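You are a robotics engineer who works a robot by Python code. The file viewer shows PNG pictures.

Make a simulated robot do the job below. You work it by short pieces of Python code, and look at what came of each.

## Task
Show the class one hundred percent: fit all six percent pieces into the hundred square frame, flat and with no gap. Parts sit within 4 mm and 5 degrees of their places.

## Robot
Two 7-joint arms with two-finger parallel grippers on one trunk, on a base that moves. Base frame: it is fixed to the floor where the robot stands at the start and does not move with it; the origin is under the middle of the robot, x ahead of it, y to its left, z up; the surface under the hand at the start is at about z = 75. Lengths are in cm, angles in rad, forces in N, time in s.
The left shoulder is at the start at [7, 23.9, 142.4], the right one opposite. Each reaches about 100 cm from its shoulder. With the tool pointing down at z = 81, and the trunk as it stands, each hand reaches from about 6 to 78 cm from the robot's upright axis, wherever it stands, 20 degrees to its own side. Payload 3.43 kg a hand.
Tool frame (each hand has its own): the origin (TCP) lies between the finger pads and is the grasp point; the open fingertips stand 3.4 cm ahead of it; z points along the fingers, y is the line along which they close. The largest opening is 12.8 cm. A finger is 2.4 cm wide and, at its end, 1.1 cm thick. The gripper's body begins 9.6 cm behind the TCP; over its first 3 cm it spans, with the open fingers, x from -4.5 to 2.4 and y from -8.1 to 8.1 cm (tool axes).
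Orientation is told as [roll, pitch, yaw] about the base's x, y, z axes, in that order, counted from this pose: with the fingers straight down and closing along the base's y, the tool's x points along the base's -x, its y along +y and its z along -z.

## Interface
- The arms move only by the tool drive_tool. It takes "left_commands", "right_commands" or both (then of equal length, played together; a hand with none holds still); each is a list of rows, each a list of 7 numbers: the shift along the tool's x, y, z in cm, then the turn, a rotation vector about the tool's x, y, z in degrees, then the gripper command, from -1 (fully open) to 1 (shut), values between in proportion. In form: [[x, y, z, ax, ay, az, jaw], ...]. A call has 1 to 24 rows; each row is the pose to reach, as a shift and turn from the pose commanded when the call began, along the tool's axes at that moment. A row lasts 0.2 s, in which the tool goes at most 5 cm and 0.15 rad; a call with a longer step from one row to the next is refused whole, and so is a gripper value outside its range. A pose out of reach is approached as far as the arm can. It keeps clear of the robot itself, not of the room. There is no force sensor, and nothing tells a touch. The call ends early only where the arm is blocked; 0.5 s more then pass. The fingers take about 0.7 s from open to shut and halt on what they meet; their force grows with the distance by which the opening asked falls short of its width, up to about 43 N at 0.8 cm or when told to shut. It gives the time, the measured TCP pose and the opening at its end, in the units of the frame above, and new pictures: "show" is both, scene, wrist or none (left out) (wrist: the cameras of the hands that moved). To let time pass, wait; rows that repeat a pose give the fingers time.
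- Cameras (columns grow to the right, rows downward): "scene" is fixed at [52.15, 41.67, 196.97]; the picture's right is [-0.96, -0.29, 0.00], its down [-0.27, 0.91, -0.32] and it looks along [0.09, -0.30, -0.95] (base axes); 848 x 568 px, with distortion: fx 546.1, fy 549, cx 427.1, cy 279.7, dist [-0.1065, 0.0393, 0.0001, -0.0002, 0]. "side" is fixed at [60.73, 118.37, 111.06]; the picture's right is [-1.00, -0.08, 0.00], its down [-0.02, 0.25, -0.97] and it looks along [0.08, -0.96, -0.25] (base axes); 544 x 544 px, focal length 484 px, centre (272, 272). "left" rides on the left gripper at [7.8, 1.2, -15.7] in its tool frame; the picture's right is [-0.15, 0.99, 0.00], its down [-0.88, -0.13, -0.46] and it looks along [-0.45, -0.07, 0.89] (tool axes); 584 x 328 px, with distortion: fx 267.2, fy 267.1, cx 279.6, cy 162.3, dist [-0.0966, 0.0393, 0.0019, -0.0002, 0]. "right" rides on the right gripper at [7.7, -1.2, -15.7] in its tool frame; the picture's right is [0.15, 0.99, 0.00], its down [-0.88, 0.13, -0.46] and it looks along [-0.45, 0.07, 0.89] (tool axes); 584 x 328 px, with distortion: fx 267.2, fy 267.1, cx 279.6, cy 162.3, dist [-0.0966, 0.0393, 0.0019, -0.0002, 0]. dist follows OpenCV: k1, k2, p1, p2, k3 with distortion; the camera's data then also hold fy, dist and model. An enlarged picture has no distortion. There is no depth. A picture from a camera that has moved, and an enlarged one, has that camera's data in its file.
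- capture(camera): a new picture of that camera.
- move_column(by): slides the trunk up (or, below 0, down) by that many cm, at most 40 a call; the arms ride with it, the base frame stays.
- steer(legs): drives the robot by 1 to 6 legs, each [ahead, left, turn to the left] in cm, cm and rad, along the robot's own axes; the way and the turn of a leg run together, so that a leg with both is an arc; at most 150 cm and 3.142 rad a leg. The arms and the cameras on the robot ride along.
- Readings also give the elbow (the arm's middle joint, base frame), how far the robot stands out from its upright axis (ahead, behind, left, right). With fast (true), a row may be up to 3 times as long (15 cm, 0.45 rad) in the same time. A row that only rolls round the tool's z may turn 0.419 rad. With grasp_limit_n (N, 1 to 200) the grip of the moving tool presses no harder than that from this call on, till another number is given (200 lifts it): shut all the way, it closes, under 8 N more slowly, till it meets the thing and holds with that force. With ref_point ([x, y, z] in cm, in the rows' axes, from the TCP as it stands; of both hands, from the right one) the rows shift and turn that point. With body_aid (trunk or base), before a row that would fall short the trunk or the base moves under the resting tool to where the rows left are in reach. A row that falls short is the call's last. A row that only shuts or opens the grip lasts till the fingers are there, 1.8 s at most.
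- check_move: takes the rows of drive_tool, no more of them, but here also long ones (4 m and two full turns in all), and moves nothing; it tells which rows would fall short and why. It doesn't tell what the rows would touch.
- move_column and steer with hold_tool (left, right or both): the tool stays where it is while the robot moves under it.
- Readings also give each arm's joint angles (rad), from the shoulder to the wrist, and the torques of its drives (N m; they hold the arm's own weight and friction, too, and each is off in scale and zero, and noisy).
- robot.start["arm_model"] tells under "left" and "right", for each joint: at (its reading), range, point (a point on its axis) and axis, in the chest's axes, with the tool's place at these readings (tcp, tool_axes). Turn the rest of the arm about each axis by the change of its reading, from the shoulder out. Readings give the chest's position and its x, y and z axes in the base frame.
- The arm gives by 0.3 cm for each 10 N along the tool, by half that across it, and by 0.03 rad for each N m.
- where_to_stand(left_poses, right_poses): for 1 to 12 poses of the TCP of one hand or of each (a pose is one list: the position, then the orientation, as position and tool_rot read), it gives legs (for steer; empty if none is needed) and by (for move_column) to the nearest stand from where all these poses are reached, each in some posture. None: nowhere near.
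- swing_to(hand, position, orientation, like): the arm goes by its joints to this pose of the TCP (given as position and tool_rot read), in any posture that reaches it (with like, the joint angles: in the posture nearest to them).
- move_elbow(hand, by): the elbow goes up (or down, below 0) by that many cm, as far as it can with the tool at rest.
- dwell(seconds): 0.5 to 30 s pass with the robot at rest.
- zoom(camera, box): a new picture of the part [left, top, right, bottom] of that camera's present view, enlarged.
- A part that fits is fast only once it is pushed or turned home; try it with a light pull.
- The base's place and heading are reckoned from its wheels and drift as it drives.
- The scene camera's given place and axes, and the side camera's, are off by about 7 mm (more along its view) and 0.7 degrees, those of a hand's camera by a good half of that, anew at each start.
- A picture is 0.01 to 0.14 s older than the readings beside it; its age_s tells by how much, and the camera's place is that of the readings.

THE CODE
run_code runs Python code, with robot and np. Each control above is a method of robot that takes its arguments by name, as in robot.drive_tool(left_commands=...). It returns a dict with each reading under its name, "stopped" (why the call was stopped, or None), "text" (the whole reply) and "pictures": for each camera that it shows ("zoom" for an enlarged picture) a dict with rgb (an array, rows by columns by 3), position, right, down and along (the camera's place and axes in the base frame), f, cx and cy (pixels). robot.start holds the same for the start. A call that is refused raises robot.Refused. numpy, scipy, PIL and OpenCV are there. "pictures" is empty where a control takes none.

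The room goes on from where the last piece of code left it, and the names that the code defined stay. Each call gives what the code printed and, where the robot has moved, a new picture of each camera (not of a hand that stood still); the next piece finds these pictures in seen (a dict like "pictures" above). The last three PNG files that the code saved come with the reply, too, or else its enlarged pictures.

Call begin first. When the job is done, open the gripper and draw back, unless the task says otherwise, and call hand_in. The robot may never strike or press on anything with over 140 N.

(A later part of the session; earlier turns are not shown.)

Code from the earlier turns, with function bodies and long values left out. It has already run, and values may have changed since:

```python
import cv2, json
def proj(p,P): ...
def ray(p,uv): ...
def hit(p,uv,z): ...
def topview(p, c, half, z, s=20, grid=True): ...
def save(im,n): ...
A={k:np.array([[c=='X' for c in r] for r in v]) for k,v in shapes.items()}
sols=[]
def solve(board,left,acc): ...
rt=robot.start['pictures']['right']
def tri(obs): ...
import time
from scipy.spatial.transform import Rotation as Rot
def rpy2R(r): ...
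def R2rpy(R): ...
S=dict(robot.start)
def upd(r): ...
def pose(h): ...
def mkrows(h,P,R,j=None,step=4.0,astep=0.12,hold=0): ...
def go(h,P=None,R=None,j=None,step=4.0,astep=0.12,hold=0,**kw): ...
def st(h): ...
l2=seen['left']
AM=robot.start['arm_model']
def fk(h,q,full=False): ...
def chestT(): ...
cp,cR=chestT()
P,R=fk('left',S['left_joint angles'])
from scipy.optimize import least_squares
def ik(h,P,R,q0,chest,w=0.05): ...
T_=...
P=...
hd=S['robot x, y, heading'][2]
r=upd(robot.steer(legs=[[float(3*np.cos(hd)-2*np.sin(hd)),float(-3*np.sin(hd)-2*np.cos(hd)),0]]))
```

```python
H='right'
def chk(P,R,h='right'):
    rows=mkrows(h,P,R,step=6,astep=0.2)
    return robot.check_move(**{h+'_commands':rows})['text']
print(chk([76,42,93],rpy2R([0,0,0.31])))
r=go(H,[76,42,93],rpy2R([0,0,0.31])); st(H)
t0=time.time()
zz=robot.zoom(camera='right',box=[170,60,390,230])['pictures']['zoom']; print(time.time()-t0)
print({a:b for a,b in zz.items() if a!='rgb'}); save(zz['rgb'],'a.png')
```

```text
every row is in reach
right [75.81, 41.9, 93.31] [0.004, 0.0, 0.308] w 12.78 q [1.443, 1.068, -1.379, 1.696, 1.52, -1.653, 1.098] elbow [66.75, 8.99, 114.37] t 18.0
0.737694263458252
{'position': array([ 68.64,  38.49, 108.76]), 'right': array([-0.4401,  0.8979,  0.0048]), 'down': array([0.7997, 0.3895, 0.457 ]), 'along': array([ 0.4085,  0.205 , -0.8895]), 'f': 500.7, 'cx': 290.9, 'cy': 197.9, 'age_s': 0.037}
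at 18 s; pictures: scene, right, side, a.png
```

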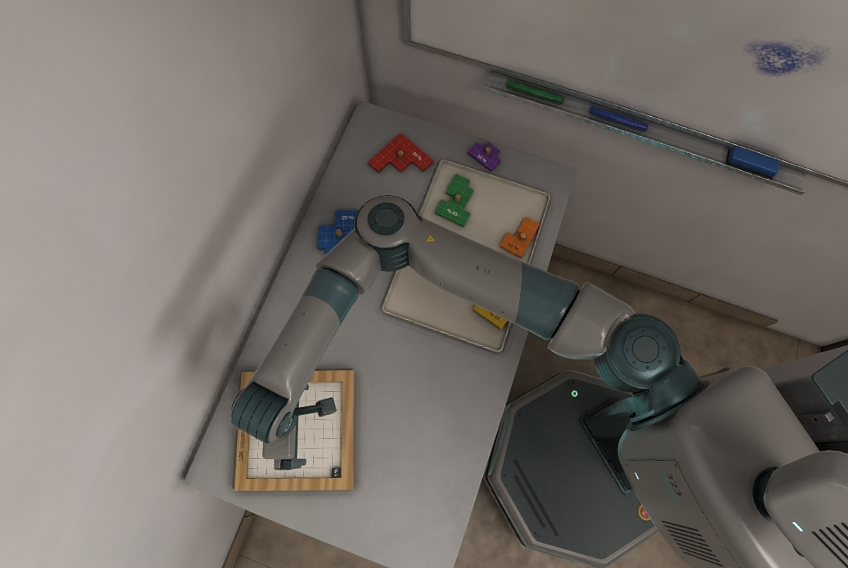

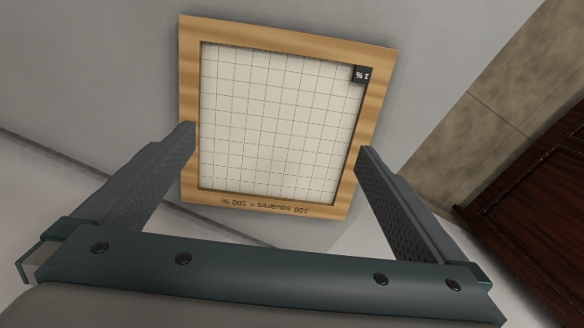

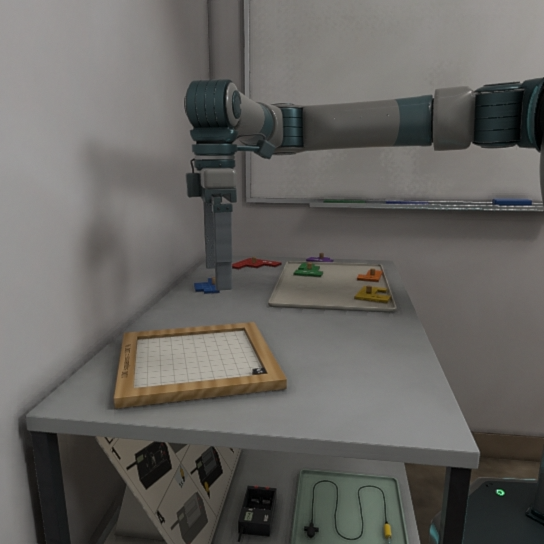

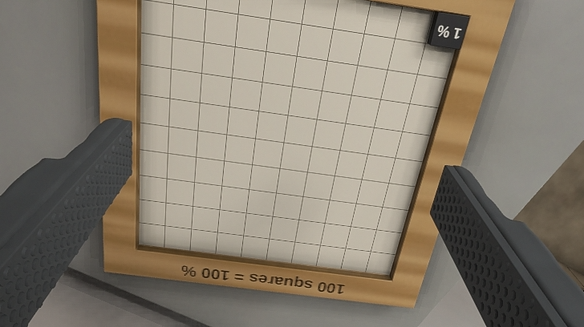

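```python
from scipy.ndimage import map_coordinates, gaussian_filter, gaussian_filter1d
def TT(R,p):
    T=np.eye(4); T[:3,:3]=R; T[:3,3]=p; return T
def Tv(v): return TT(Rot.from_rotvec(v[3:6]).as_matrix(),v[:3])
def vT(T): return np.r_[T[:3,3],Rot.from_matrix(T[:3,:3]).as_rotvec()]
def Tz(x,y,z,a): return TT(Rot.from_euler('z',a).as_matrix(),[x,y,z])
inv=np.linalg.inv
def ap(T,P): return np.asarray(P,float)@T[:3,:3].T+T[:3,3]
def camT(p):
    R=np.array([p['right'],p['down'],p['along']]).T; u,_,v=np.linalg.svd(R)
    return TT(u@v,p['position'])
def toolT(h='right'):
    P,R=pose(h); return TT(R,P)
def pc(p,C):  # camera-frame points -> pixels (zoom pictures: no distortion)
    return np.stack([p['f']*C[...,0]/C[...,2]+p['cx'],p['f']*C[...,1]/C[...,2]+p['cy']],-1)
def show(T): 
    e=np.degrees(Rot.from_matrix(T[:3,:3]).as_euler('xyz')); return 'pos %s rpy° %s'%(T[:3,3].round(3),e.round(2))
def seg_samples(segs,ts=(0.25,0.4,0.6,0.75)):
    P=[];D=[]
    for a,b in segs:
        a=np.array(a,float);b=np.array(b,float)
        for t in ts: P.append(a+(b-a)*t); D.append((b-a)/np.linalg.norm(b-a))
    return np.array(P),np.array(D)
gs=[]
for i in range(-8,9,2):
    for j in range(-10,10,2):
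        gs+= [((i,j,0),(i,j+2,0)),((j,i,0),(j+2,i,0))]
GP,GD=seg_samples(gs)
def ridge(p,Tco,P,D,srch,pol,thr=4,valid=None):
    g=p.get('_g')
    if g is None: g=p['_g']=p['rgb'].astype(np.float32).mean(2)
    C=ap(Tco,P); uv=pc(p,C); t=pc(p,ap(Tco,P+0.05*D))-uv; sc_=np.linalg.norm(t,axis=1)/0.05; t/=np.linalg.norm(t,axis=1)[:,None]; n=np.c_[-t[:,1],t[:,0]]
    ppc=p['f']/np.median(C[:,2]); L=max(3,srch*ppc); w=max(2.0,0.09*ppc)
    s=np.arange(-L-w-1,L+w+1.01,0.25); al=np.linspace(-1,1,7)*0.13*ppc
    Q=uv[:,None,None,:]+n[:,None,None,:]*s[None,:,None,None]+t[:,None,None,:]*al[None,None,:,None]
    h_,w_=g.shape
    ok=(Q[...,0].min((1,2))>1)&(Q[...,0].max((1,2))<w_-2)&(Q[...,1].min((1,2))>1)&(Q[...,1].max((1,2))<h_-2)&(C[:,2]>1)
    idx=np.where(ok)[0]
    if len(idx)==0: return idx,np.zeros((0,2)),np.zeros((0,2))
    Q=Q[idx]
    pr=map_coordinates(g,[Q[...,1],Q[...,0]],order=1).mean(2)*pol
    pr=gaussian_filter1d(pr,max(2.0,0.02*ppc*4),axis=1); k=int(round(w*4))
    c=pr[:,k:-k]; lft=pr[:,:-2*k]; rgt=pr[:,2*k:]
    score=np.minimum(c-lft,c-rgt); resp=2*c-lft-rgt
    m=score.argmax(1); ar=np.arange(len(idx)); good=(score[ar,m]>thr)&(m>2)&(m<score.shape[1]-3)&(np.abs(lft-rgt)[ar,m]<0.8*score[ar,m]+2)
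    m=np.clip(m,3,score.shape[1]-4)
    m=m+np.array([resp[i,m[i]-2:m[i]+3].argmax()-2 for i in ar])
    y0,y1,y2=resp[ar,m-1],resp[ar,m],resp[ar,m+1]; den=y0-2*y1+y2; off=np.clip(0.5*(y0-y2)/np.where(np.abs(den)<1e-6,-1e-6,den),-1,1)
    d=s[k:-k][m]+off*0.25
    obs=uv[idx]+n[idx]*d[:,None]
    if valid is not None: good&=valid(p,obs,n[idx],w)
    return idx[good],obs[good],n[idx][good]
def fitlines(pics,Tco,P,D,pol,srchs=(0.8,0.4,0.2,0.12),thr=4,valid=None,free=(0,1,2,3,4,5),verbose=False):
    free=list(free)
    for sr in srchs:
        O=[(p,)+ridge(p,Tco,P,D,sr,pol,thr,valid) for p in pics]
        def f(x):
            v=np.zeros(6); v[free]=x; T=Tco@Tv(v)
            return np.concatenate([((pc(p,ap(T,P[i]))-o)*n).sum(1)/p['f']*np.linalg.norm(Tco[:3,3]) for p,i,o,n in O])
        s=least_squares(f,np.zeros(len(free)),loss='cauchy',f_scale=max(0.006,sr/12),x_scale=np.array([1,1,1,.1,.1,.1])[free])
        v=np.zeros(6); v[free]=s.x; Tco=Tco@Tv(v); res=f(s.x)
        if verbose: print(sr,len(res),np.median(np.abs(res)).round(4))
    return Tco,dict(n=len(res),med=float(np.median(np.abs(res)).round(4)),inl=int((np.abs(res)<0.02).sum()),O=O)
def Z(box,cam='right'): return robot.zoom(camera=cam,box=[int(b) for b in box])['pictures']['zoom']
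def greyvalid(p,obs,n,w):
    ok=np.ones(len(obs),bool)
    for sg in(-1,1):
        q=np.round(obs+sg*n*w*1.3).astype(int); c=p['rgb'][np.clip(q[:,1],0,p['rgb'].shape[0]-1),np.clip(q[:,0],0,p['rgb'].shape[1]-1)].astype(float)
        ok&=(c.min(1)>75)&(c.min(1)/np.maximum(c.max(1),1)>0.72)
    return ok
def overlay(p,Tco,segs,col=(0,255,0),im=None,sc=2):
    if im is None: im=cv2.resize(p['rgb'],None,fx=sc,fy=sc,interpolation=cv2.INTER_CUBIC)
    for a,b in segs:
        u=(pc(p,ap(Tco,[a,b]))+0.5)*sc-0.5
        cv2.line(im,tuple(np.round(u[0]*16).astype(int).tolist()),tuple(np.round(u[1]*16).astype(int).tolist()),col,1,cv2.LINE_AA,4)
    return im
pics=[Z([170,20,390,130]),Z([170,110,390,220])]
TF=Tz(81.3,44,75.8,np.radians(18))
save(np.vstack([overlay(p,inv(camT(p))@TF,gs) for p in pics]),'a.png')
Tcf,info=fitlines(pics,inv(camT(pics[0]))@TF,GP,GD,-1,srchs=(0.9,0.9,0.4,0.2,0.12),valid=greyvalid,verbose=True)
print(show(camT(pics[0])@Tcf),info['inl'])
save(np.vstack([overlay(p,Tcf,gs) for p in pics]),'b.png')
print(show(inv(toolT())@camT(pics[0])))
```

```text
0.9 767 0.1415
0.9 760 0.0044
0.4 785 0.0014
0.2 792 0.0015
0.12 792 0.0014
pos [81.966 44.294 75.825] rpy° [ 0.2   0.12 17.68] 792
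pos [  7.866  -1.014 -15.454] rpy° [-2.716e+01  5.000e-02  8.154e+01]
at 18 s; pictures: a.png, b.png
```

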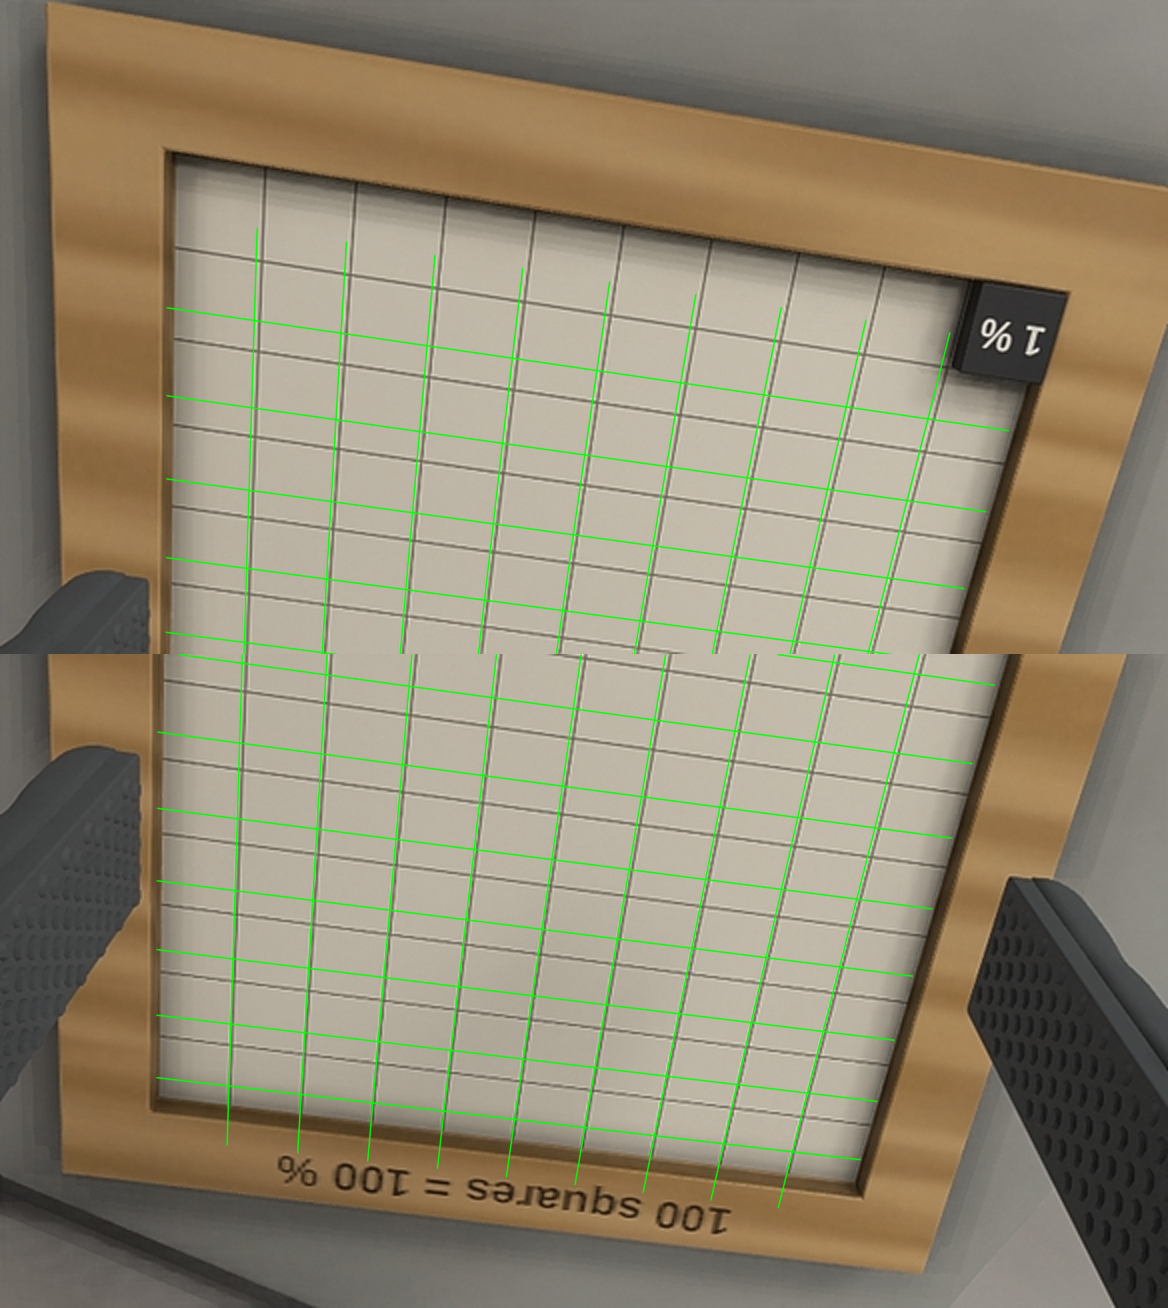

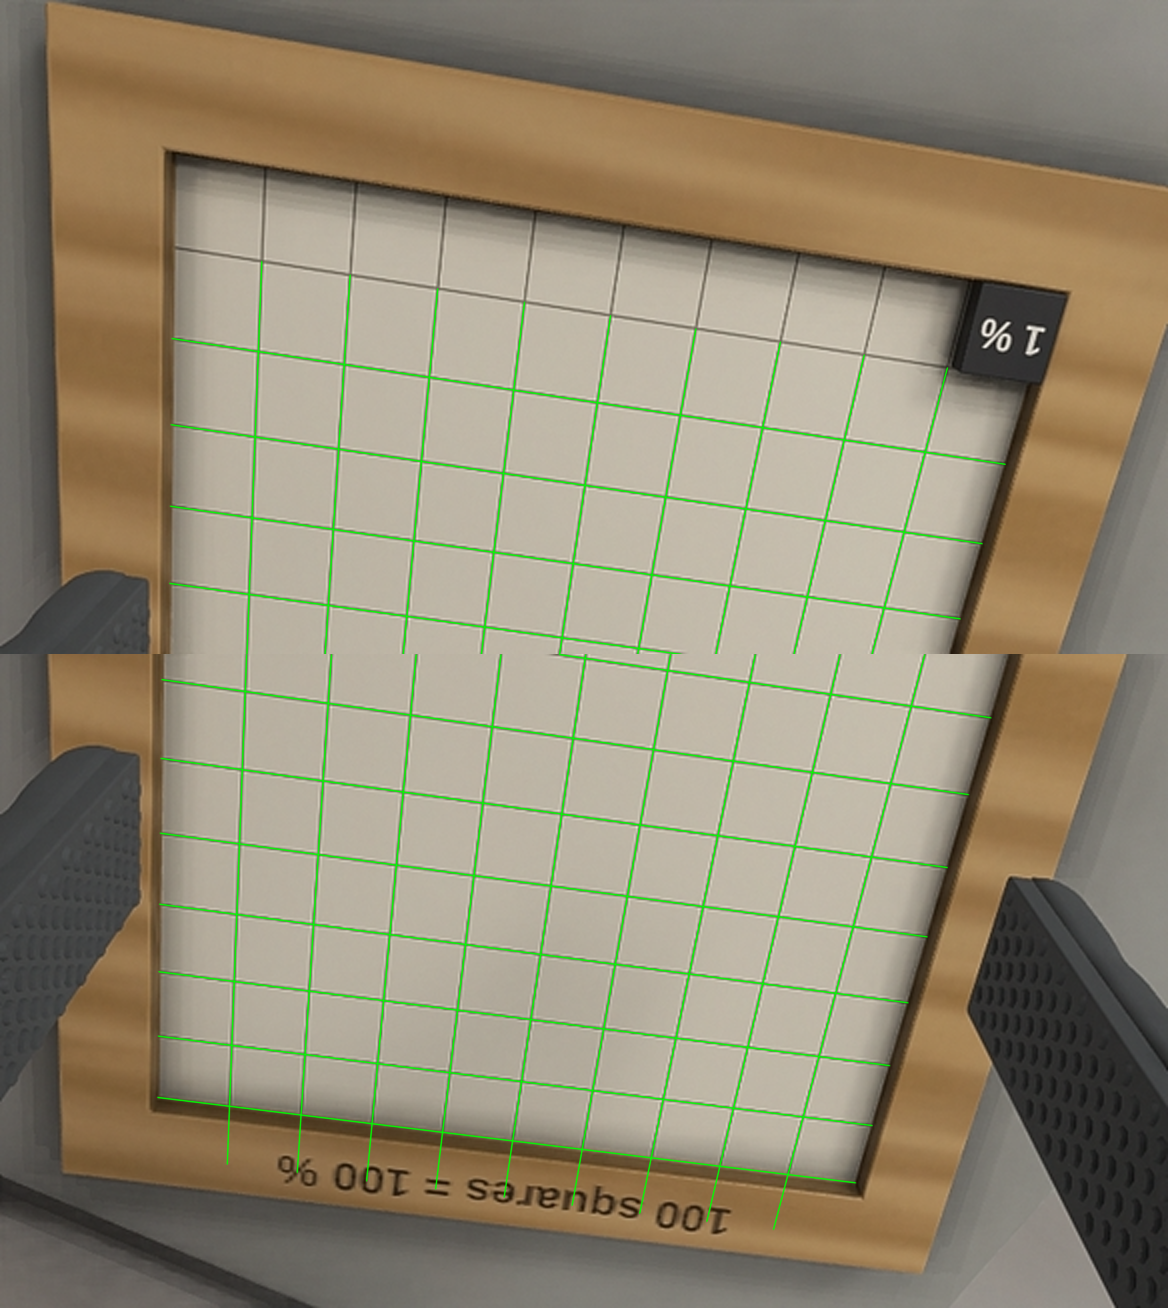

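```python
Tcf=Tcf@Tz(-2,0,0,0)
TF=camT(pics[0])@Tcf; print(show(TF))
def settle(t=0.5): return upd(robot.dwell(seconds=t))
settle(); st(H)
zz=Z([170,20,390,130]); print(show(inv(toolT())@camT(zz)))
X0=inv(toolT())@camT(zz); X=X0.copy()
K=rt
def pix(Tco,P):
    q=dict(K); q.update(position=np.zeros(3),right=np.array([1.,0,0]),down=np.array([0,1.,0]),along=np.array([0,0,1.]))
    return proj(q,ap(Tco,P))
def tiles(Tco,P,maxw=230,margin=8):
    uv=pix(Tco,P); l,t=np.maximum(uv.min(0)-margin,0); r_,b=np.minimum(uv.max(0)+margin,[584,245])
    nx=int(np.ceil((r_-l)/maxw)); ny=int(np.ceil((b-t)/(maxw*328/584)))
    out=[]
    for i in range(nx):
        for j in range(ny):
            out.append(Z([max(0,l+(r_-l)*i/nx-4),max(0,t+(b-t)*j/ny-4),min(584,l+(r_-l)*(i+1)/nx+4),min(328,t+(b-t)*(j+1)/ny+4)]))
    return out
FC=np.array([[10,10,0],[10,-10,0],[-10,-10,0],[-10,10,0.]])
cal=[]
def calview():
    settle(); Tt=toolT(); T0=inv(Tt@X)@TF
    pics=tiles(T0,FC,260)
    Tcf,info=fitlines(pics,T0,GP,GD,-1,srchs=(0.8,0.6,0.3,0.12),valid=greyvalid)
    cal.append((Tt,Tcf,pics,list(S['right_joint angles']))); print(show(Tt@X@Tcf),info['n'],info['med'],S['right_position'],S['right_joint angles'])
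calview()
for P,e in [([78,44,87],[0,0,0.31]),([79,46,90],[0,0,-0.6]),([80,46,90],[0,0,-1.3]),([79,43,90],[0,-0.3,-0.2]),([78,42,90],[0.2,0,0.6]),([80,41,90],[0,0,1.3]),([80,42,86],[0,-0.3,1.0]),([78,43,92],[-0.15,0.1,0.2])]:
    c=chk(P,rpy2R(e))
    if 'every row' not in c: print(P,e,c); continue
    r=go(H,P,rpy2R(e))
    if r['stopped']: break
    calview()
```

```text
pos [80.061 43.687 75.829] rpy° [ 0.2   0.12 17.68]
right [75.79, 41.89, 93.33] [0.004, 0.0, 0.308] w 12.78 q [1.443, 1.068, -1.377, 1.696, 1.52, -1.655, 1.098] elbow [66.75, 8.99, 114.37] t 18.5
pos [  7.847  -1.02  -15.454] rpy° [-2.715e+01  6.000e-02  8.152e+01]
pos [80.086 43.696 75.822] rpy° [ 0.18  0.12 17.67] 795 0.0013 [75.8, 41.89, 93.33] [1.443, 1.068, -1.377, 1.696, 1.52, -1.655, 1.098]
pos [79.832 43.715 75.681] rpy° [ 0.2   0.11 17.68] 768 0.0013 [77.66, 44.06, 86.84] [1.361, 1.002, -1.419, 1.571, 1.459, -1.541, 1.04]
pos [79.913 43.205 75.77 ] rpy° [ 0.19  0.06 17.71] 885 0.0028 [79.28, 46.11, 90.0] [1.403, 0.942, -1.382, 1.482, 1.466, -1.618, 1.908]
pos [79.767 42.902 75.597] rpy° [ 0.15 -0.18 17.68] 788 0.0016 [80.06, 45.9, 89.83] [1.415, 0.948, -1.384, 1.473, 1.464, -1.614, 2.601]
pos [80.156 43.371 76.02 ] rpy° [ 0.15  0.1  17.78] 1061 0.0017 [79.0, 43.07, 90.18] [1.447, 1.028, -1.492, 1.766, 1.204, -1.599, 1.721]
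pos [79.71  43.968 75.738] rpy° [ 0.24  0.17 17.77] 781 0.0028 [77.89, 41.99, 89.91] [1.431, 1.114, -1.435, 1.567, 1.674, -1.459, 0.628]
pos [79.589 43.986 75.625] rpy° [-0.17  0.15 17.63] 804 0.0027 [80.12, 40.97, 89.93] [1.463, 1.059, -1.459, 1.553, 1.511, -1.585, -0.019]
pos [79.693 44.158 75.894] rpy° [ 0.07  0.12 17.74] 880 0.0016 [79.72, 41.99, 86.05] [1.344, 1.192, -1.454, 1.751, 1.368, -1.203, 0.36]
pos [80.007 43.546 75.598] rpy° [ 0.3   0.12 17.71] 765 0.0016 [78.36, 43.09, 91.98] [1.487, 0.922, -1.454, 1.442, 1.536, -1.796, 1.105]
at 38 s; pictures: scene, right, side, 081_zoom.png, 085_zoom.png, 086_zoom.png
```

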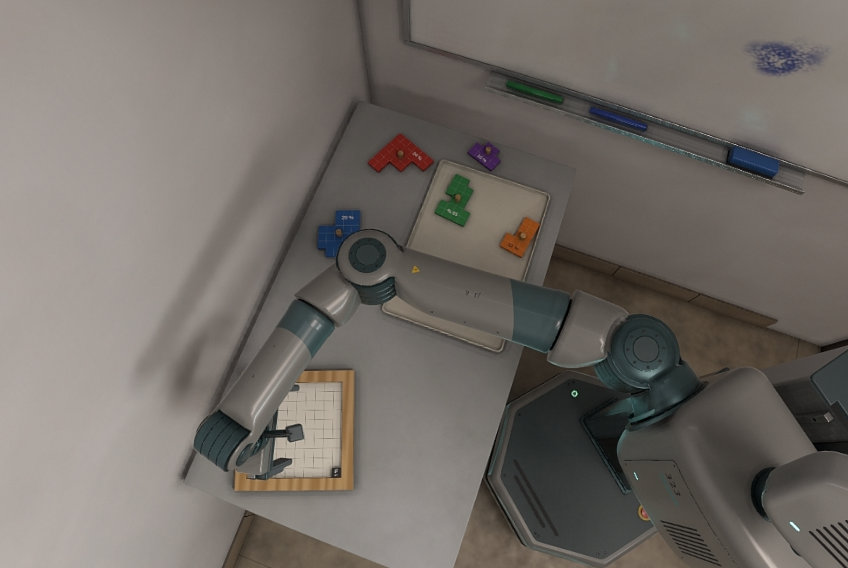

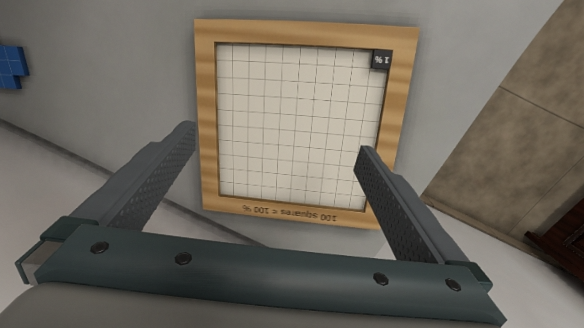

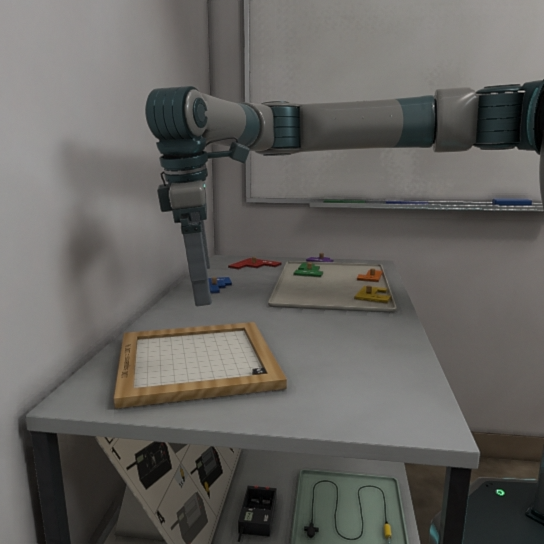

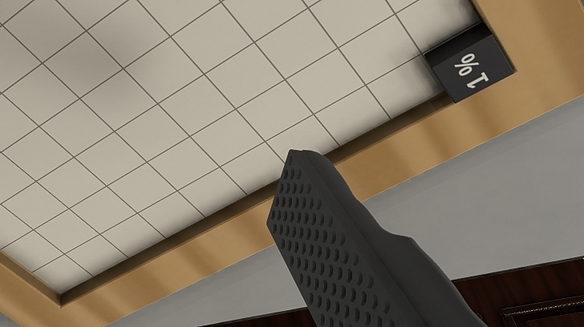

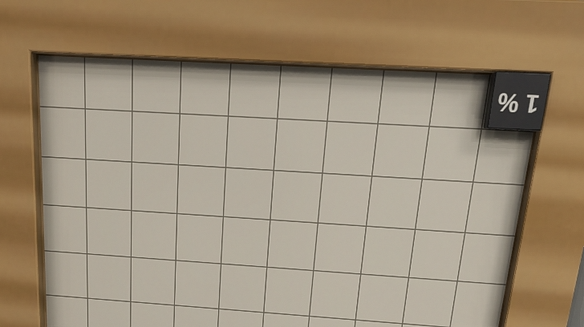

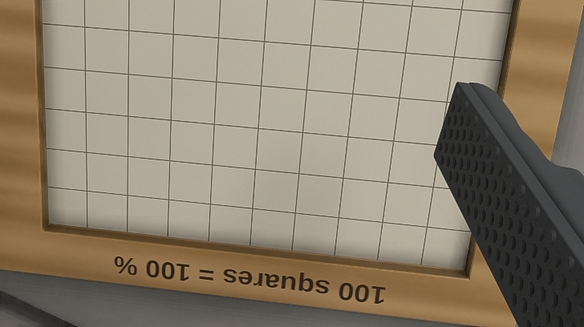

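```python
np.set_printoptions(suppress=True,linewidth=160)
for Tt,Tcf,pics,q in cal:
    print(show(inv(Tt)@camT(pics[0])),'|',show(camT(pics[0])@Tcf))
def handeye(getA,X0_,scale=False):
    def f(x):
        Xx=X0_@Tv(x[:6]); F=TF@Tv(x[6:12]); out=[]
        for c in cal:
            Tc=c[1].copy()
            if scale: Tc[:3,3]*=1+x[12]
            e=vT(inv(F)@getA(c)@Xx@Tc); out+=[e[:3],e[3:]*40]
        return np.concatenate(out)
    s=least_squares(f,np.zeros(13 if scale else 12))
    print('X',show(X0_@Tv(s.x[:6]))); print('F',show(TF@Tv(s.x[6:12])), s.x[12:]); print(s.fun.reshape(-1,6).round(3))
    return X0_@Tv(s.x[:6]),TF@Tv(s.x[6:12])
Xa,Fa=handeye(lambda c:c[0],X0)
Xb,Fb=handeye(lambda c:camT(c[2][0]),np.eye(4))
_=handeye(lambda c:camT(c[2][0]),np.eye(4),True)
```

```text
pos [  7.857  -1.017 -15.444] rpy° [-27.15   0.06  81.52] | pos [80.076 43.696 75.812] rpy° [ 0.18  0.12 17.67]
pos [  7.611  -1.2   -15.545] rpy° [-27.09  -0.07  81.54] | pos [80.116 43.545 75.764] rpy° [ 0.06  0.15 17.66]
pos [  7.678  -1.033 -15.55 ] rpy° [-27.14   0.12  81.62] | pos [80.046 43.115 75.863] rpy° [ 0.23  0.03 17.61]
pos [  7.726  -1.141 -15.719] rpy° [-27.1   -0.04  81.52] | pos [79.622 42.752 75.855] rpy° [ 0.18 -0.07 17.68]
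pos [  7.661  -1.092 -15.465] rpy° [-27.05   0.02  81.71] | pos [80.269 43.23  76.065] rpy° [ 0.19  0.18 17.58]
pos [  7.669  -1.339 -15.69 ] rpy° [-26.99  -0.12  81.6 ] | pos [80.069 43.638 75.861] rpy° [ 0.    0.24 17.72]
pos [  7.813  -1.143 -15.69 ] rpy° [-27.24   0.03  81.48] | pos [79.731 44.035 75.879] rpy° [-0.1   0.08 17.66]
pos [  7.734  -1.245 -15.483] rpy° [-27.05   0.11  81.59] | pos [79.909 44.093 75.932] rpy° [ 0.04  0.23 17.68]
pos [  7.803  -1.056 -15.719] rpy° [-27.15  -0.11  81.73] | pos [80.131 43.44  75.871] rpy° [ 0.11  0.08 17.52]
X pos [  8.492  -1.055 -16.086] rpy° [-27.27  -0.09  81.58]
F pos [79.446 43.431 76.361] rpy° [ 0.04 -0.01 17.64] []
[[ 0.128 -0.066  0.119  0.005 -0.009 -0.021]
 [-0.126  0.046 -0.025  0.023 -0.012 -0.015]
 [-0.063  0.027  0.067 -0.032  0.06   0.01 ]
 [ 0.049 -0.025 -0.107 -0.022 -0.022 -0.016]
 [-0.035 -0.008  0.101 -0.037  0.026  0.029]
 [-0.064  0.033  0.002  0.08   0.013  0.032]
 [ 0.083 -0.048 -0.082 -0.118 -0.018 -0.05 ]
 [-0.051  0.061 -0.028  0.024 -0.033 -0.   ]
 [ 0.078 -0.02  -0.047  0.077 -0.005  0.031]]
X pos [ 0.128 -0.484 -0.605] rpy° [-0.16  0.03 -0.23]
F pos [79.523 43.419 76.184] rpy° [ 0.04 -0.01 17.86] []
[[-0.013  0.134 -0.019  0.057 -0.03   0.024]
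 [-0.036 -0.026 -0.072 -0.022 -0.006  0.017]
 [ 0.047  0.065  0.026  0.017 -0.018 -0.016]
 [-0.051 -0.038  0.021 -0.021  0.003  0.031]
 [ 0.044 -0.051  0.009 -0.022  0.067 -0.058]
 [-0.001 -0.17   0.03  -0.019  0.025  0.032]
 [ 0.003  0.01   0.042 -0.021 -0.035  0.021]
 [ 0.006  0.08  -0.126  0.016  0.025  0.009]
 [ 0.    -0.004  0.089  0.015 -0.03  -0.06 ]]
X pos [ 0.142 -0.571 -0.961] rpy° [-0.16  0.04 -0.25]
F pos [79.493 43.418 75.854] rpy° [ 0.04 -0.01 17.87] [0.02050346]
[[ 0.035  0.139 -0.086  0.058 -0.03   0.024]
 [-0.043 -0.051 -0.01  -0.021 -0.007  0.017]
 [ 0.026  0.058  0.026  0.016 -0.018 -0.016]
 [-0.042 -0.027  0.02  -0.023  0.003  0.031]
 [ 0.044 -0.029 -0.011 -0.025  0.068 -0.058]
 [ 0.    -0.163  0.032 -0.017  0.023  0.031]
 [-0.004  0.004  0.041 -0.019 -0.033  0.021]
 [-0.001  0.077 -0.065  0.015  0.023  0.009]
 [-0.016 -0.008  0.053  0.017 -0.028 -0.059]]
at 38 s; pictures: none, as the robot has not moved
```

```python
r=go(H,[77,43,92],rpy2R([0,0,0.31])); settle()
def cross(im,uv,sc=1,col=(0,255,0)):
    u=(np.array(uv)+.5)*sc-.5; cv2.drawMarker(im,(int(round(u[0])),int(round(u[1]))),col,cv2.MARKER_CROSS,9,1)
def fingerpics(boxes):
    out=[];ims=[];w=S['right_width']
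    for b,sg in zip(boxes,(-1,1)):
        p=Z(b); im=cv2.resize(np.clip((p['rgb']/255.)**0.6*255,0,255).astype(np.uint8),None,fx=2,fy=2,interpolation=cv2.INTER_CUBIC)
        for sx in(-1.2,1.2): cross(im,pc(p,ap(inv(Xa),[sx,sg*w/2,3.4])),2)
        out.append(p); ims.append(im)
    return out,np.vstack(ims),w
fo,im,wo=fingerpics([[145,112,243,182],[315,135,413,205]]); save(im,'a.png')
r=go(H,j=0.55,hold=3); settle(); st(H)
fm,im,wm=fingerpics([[205,120,303,190],[250,125,348,195]]); save(im,'b.png'); print(wo,wm)
```

```text
right [76.75, 42.99, 92.08] [-0.003, -0.005, 0.314] w 2.89 q [1.45, 1.037, -1.4, 1.642, 1.506, -1.639, 1.07] elbow [66.71, 10.16, 113.89] t 41.4
12.78 2.89
at 41 s; pictures: scene, right, side, a.png, b.png
```

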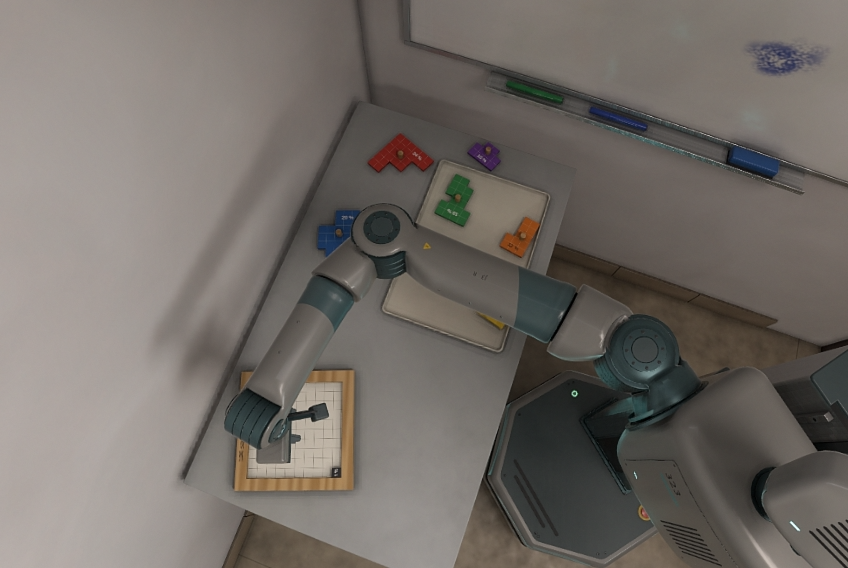

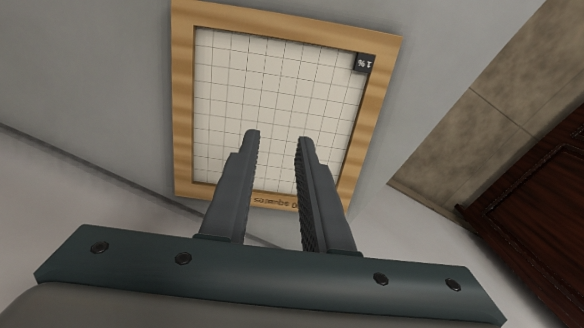

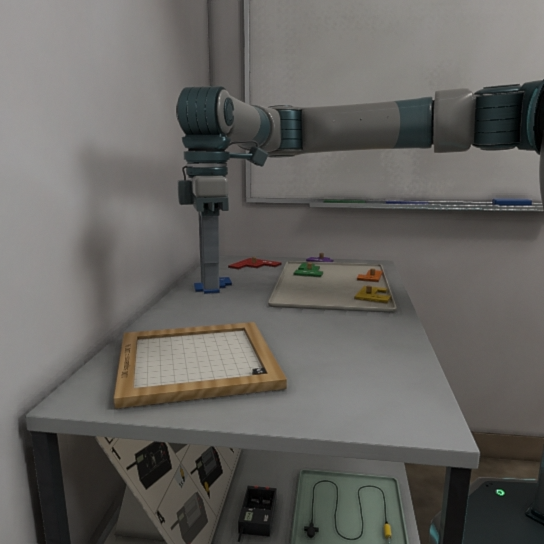

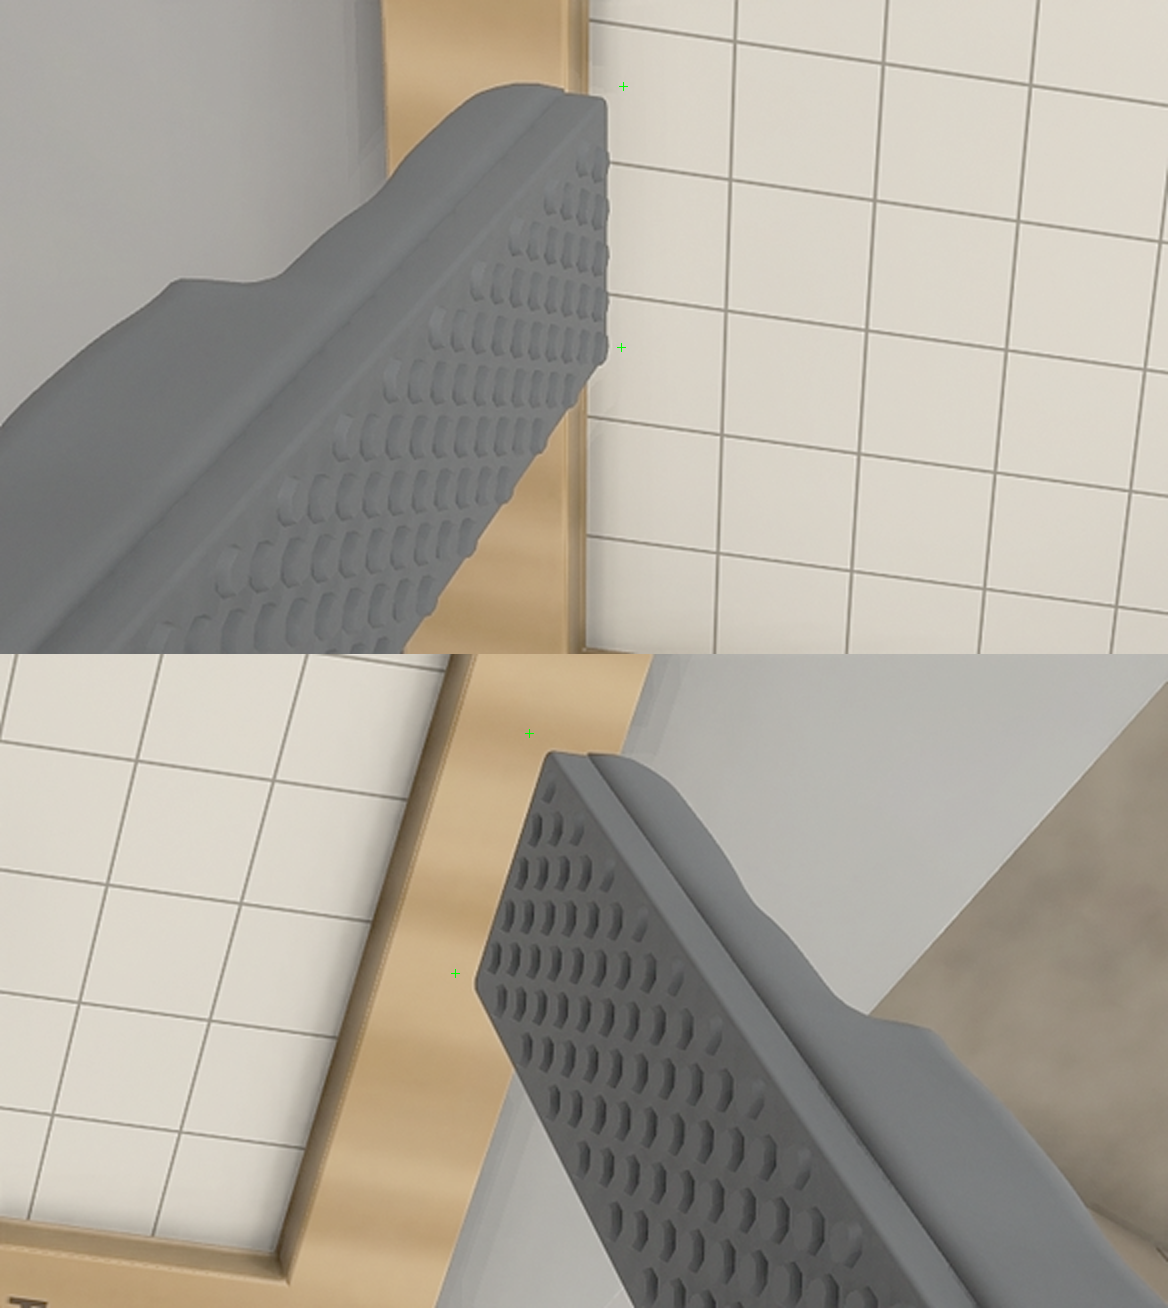

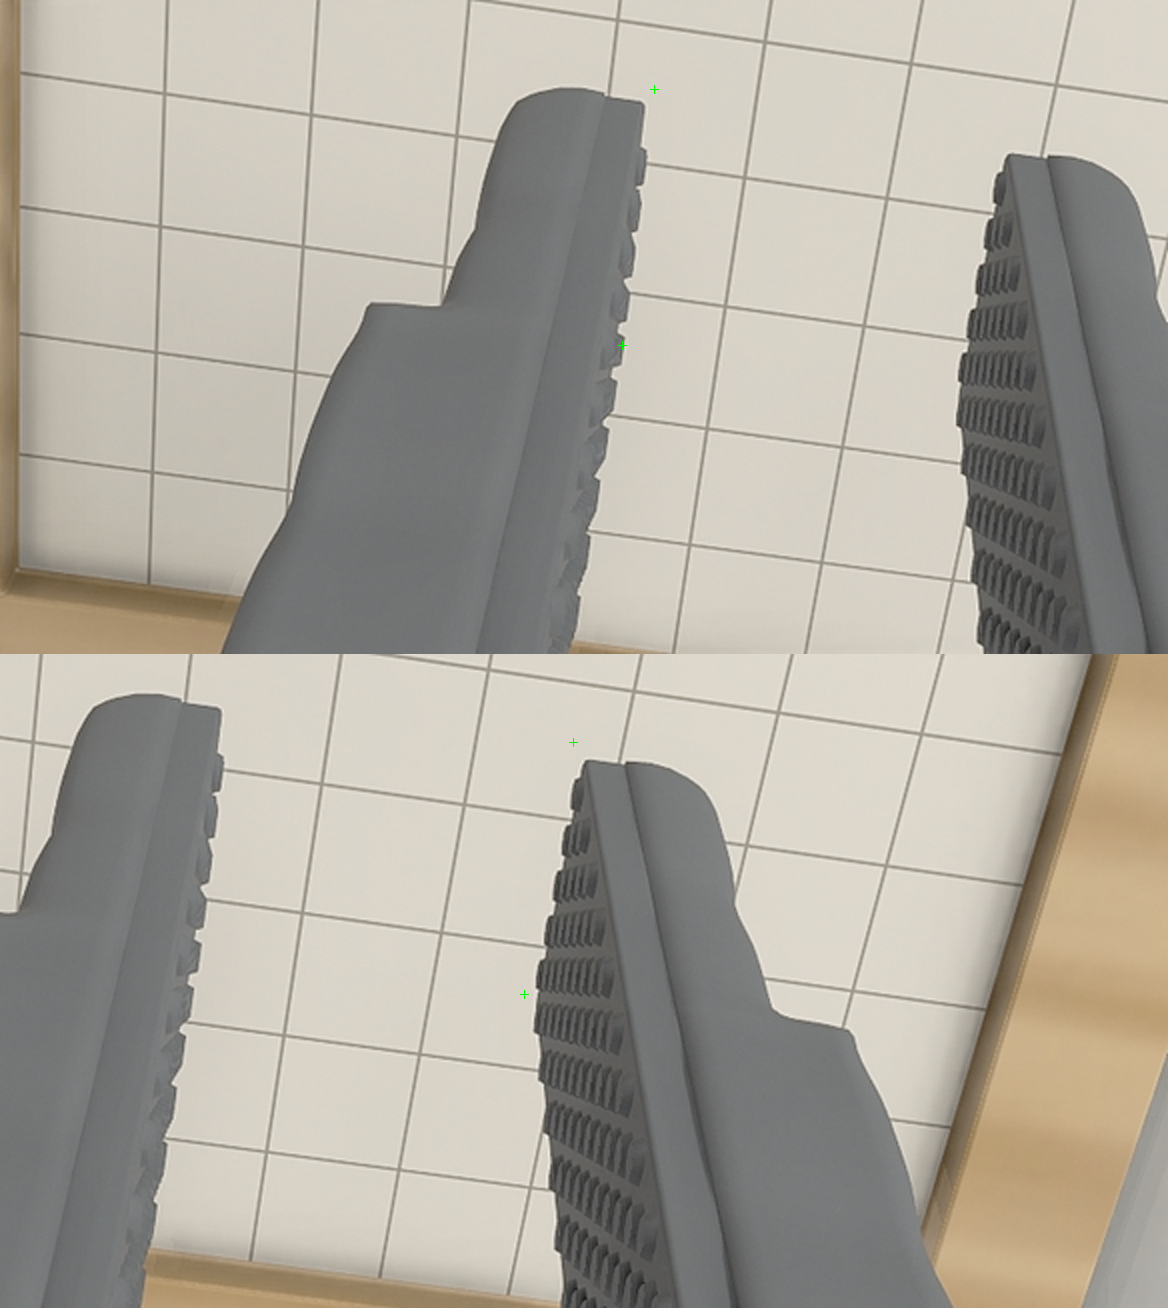

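```python
ob=[(fo[0],(607,97),1.2,-1,wo),(fo[0],(606,362),-1.2,-1,wo),(fo[1],(551,96),1.2,1,wo),(fo[1],(475,333),-1.2,1,wo),(fm[0],(644,102),1.2,-1,wm),(fm[1],(585,106),1.2,1,wm)]
def f(x):
    Xx=Xa.copy(); Xx[:3,3]+=x[:3]
    return np.concatenate([pc(p,ap(inv(Xx),[sx*x[4],sg*(w/2+x[3]),3.4]))-((np.array(u)+.5)/2-.5) for p,u,sx,sg,w in ob])
s=least_squares(f,[0,0,0,0.1,1]); print(s.x,s.fun.round(1))
X=Xa.copy(); X[:3,3]+=s.x[:3]; print(show(X))
Fs=[c[0]@X@c[1] for c in cal]; TF=Fs[0]@Tv(np.mean([vT(inv(Fs[0])@F) for F in Fs],0)); print(show(TF))
# piece models: origin at bounding-box top-left corner, X up (decreasing rows), Y left (decreasing columns), z=0 top face
def model(n):
    a=A[n]; h,w=a.shape; inner=[];outer=[]
    g=lambda r,c: 0<=r<h and 0<=c<w and a[r,c]
    for r in range(h+1):
        for c in range(w+1):
            if g(r-1,c) and g(r,c): inner.append(((-2*r,-2*c,0),(-2*r,-2*c-2,0)))
            elif g(r-1,c) or g(r,c): outer.append(((-2*r,-2*c,0),(-2*r,-2*c-2,0),(1,0,0) if g(r,c) else (-1,0,0)))
            if g(r,c-1) and g(r,c): inner.append(((-2*r,-2*c,0),(-2*r-2,-2*c,0)))
            elif g(r,c-1) or g(r,c): outer.append(((-2*r,-2*c,0),(-2*r-2,-2*c,0),(0,1,0) if g(r,c) else (0,-1,0)))
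    return inner,outer
MOD={n:model(n) for n in A}
# target pose of each piece in the frame
TGT={}
for n,k,r_,c_ in sols[0]:
    h,w=A[n].shape; h2,w2=np.rot90(A[n],k).shape
    TGT[n]=Tz(10-2*r_-h2,10-2*c_-w2,0,k*np.pi/2)@Tz(h,w,0,0)
print(chk([76,-20,90],rpy2R([0,0,-0.9])))
```

```text
[-0.00425476 -0.02505762  0.31365195  0.07237252  0.99001988] [-0.4  0.8 -0.2 -1.4 -0.6 -0.1 -0.3  1.4  0.7 -0.   0.8 -0.7]
pos [  8.488  -1.08  -15.772] rpy° [-27.27  -0.09  81.58]
pos [79.463 43.42  76.052] rpy° [ 0.04 -0.01 17.64]
every row is in reach
at 41 s; pictures: scene, side
```

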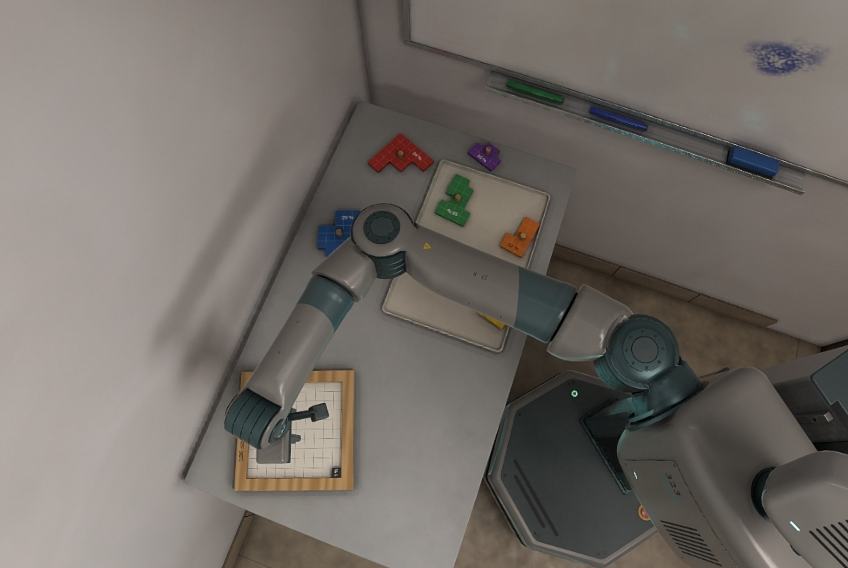

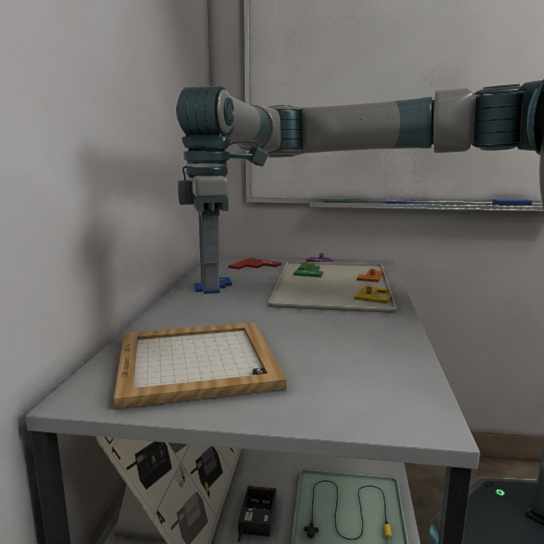

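```python
def rect(pics,Tco,c,half,z,s=100,lines=None,gam=0.7):
    hx,hy=(half,half) if np.isscalar(half) else half
    v,u=np.mgrid[0:int(2*hx*s),0:int(2*hy*s)]
    P=np.stack([c[0]+hx-(v+.5)/s,c[1]+hy-(u+.5)/s,np.full(v.shape,float(z))],-1)
    out=np.zeros(v.shape+(3,),np.uint8); best=np.zeros(v.shape)
    for p in pics:
        uv=pc(p,ap(Tco,P)).astype(np.float32); h_,w_=p['rgb'].shape[:2]
        m=np.minimum(np.minimum(uv[...,0],w_-1-uv[...,0]),np.minimum(uv[...,1],h_-1-uv[...,1]))
        m=np.where(m>0,m+p['f'],0)
        im=cv2.remap(p['rgb'],uv[...,0],uv[...,1],cv2.INTER_CUBIC); k=m>best; out[k]=im[k]; best[k]=m[k]
    out=((out/255.)**gam*255).astype(np.uint8)
    if lines:
        for seg in lines:
            q=[(int(round(((c[1]+hy-e[1])*s-.5)*16)),int(round(((c[0]+hx-e[0])*s-.5)*16))) for e in seg[:2]]
            cv2.line(out,q[0],q[1],(0,255,0),1,cv2.LINE_AA,4)
    return out
r=go(H,[80,43,86],rpy2R([0,0,0.31]),j=-1); settle()
def fitframe(T0=None,srchs=(0.6,0.3,0.12)):
    T0=inv(toolT()@X)@TF if T0 is None else T0
    pics=tiles(T0,FC,260)
    Tcf,info=fitlines(pics,T0,GP,GD,-1,srchs=srchs,valid=greyvalid); return Tcf,info,pics
Tcf,info,pics=fitframe(); print(show(toolT()@X@Tcf),info['n'],info['med']); print('cam in frame',inv(Tcf)[:3,3])
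ims=[]
box=[((10,10),(10,-10)),((10,-10),(-10,-10)),((-10,-10),(-10,10)),((-10,10),(10,10)),((-8,10),(-8,8)),((-8,8),(-10,8))]
for c in [(9.5,9.5),(9.5,-9.5),(-9,9),(-9.5,-9.5)]:
    u=pix(Tcf,[c[0],c[1],0.4]); u=np.clip(u,[50,30],[534,298]); p=Z([u[0]-49,u[1]-27,u[0]+49,u[1]+27])
    ims.append(rect([p],Tcf,c,2,0,s=150,lines=box))
save(np.vstack([np.hstack(ims[:2]),np.hstack(ims[2:])]),'a.png')
```

```text
pos [79.507 43.367 76.086] rpy° [ 0.1  -0.06 17.65] 807 0.0022
cam in frame [-8.14018767 -1.69451528 25.7940569 ]
at 43 s; pictures: scene, right, side, a.png
```

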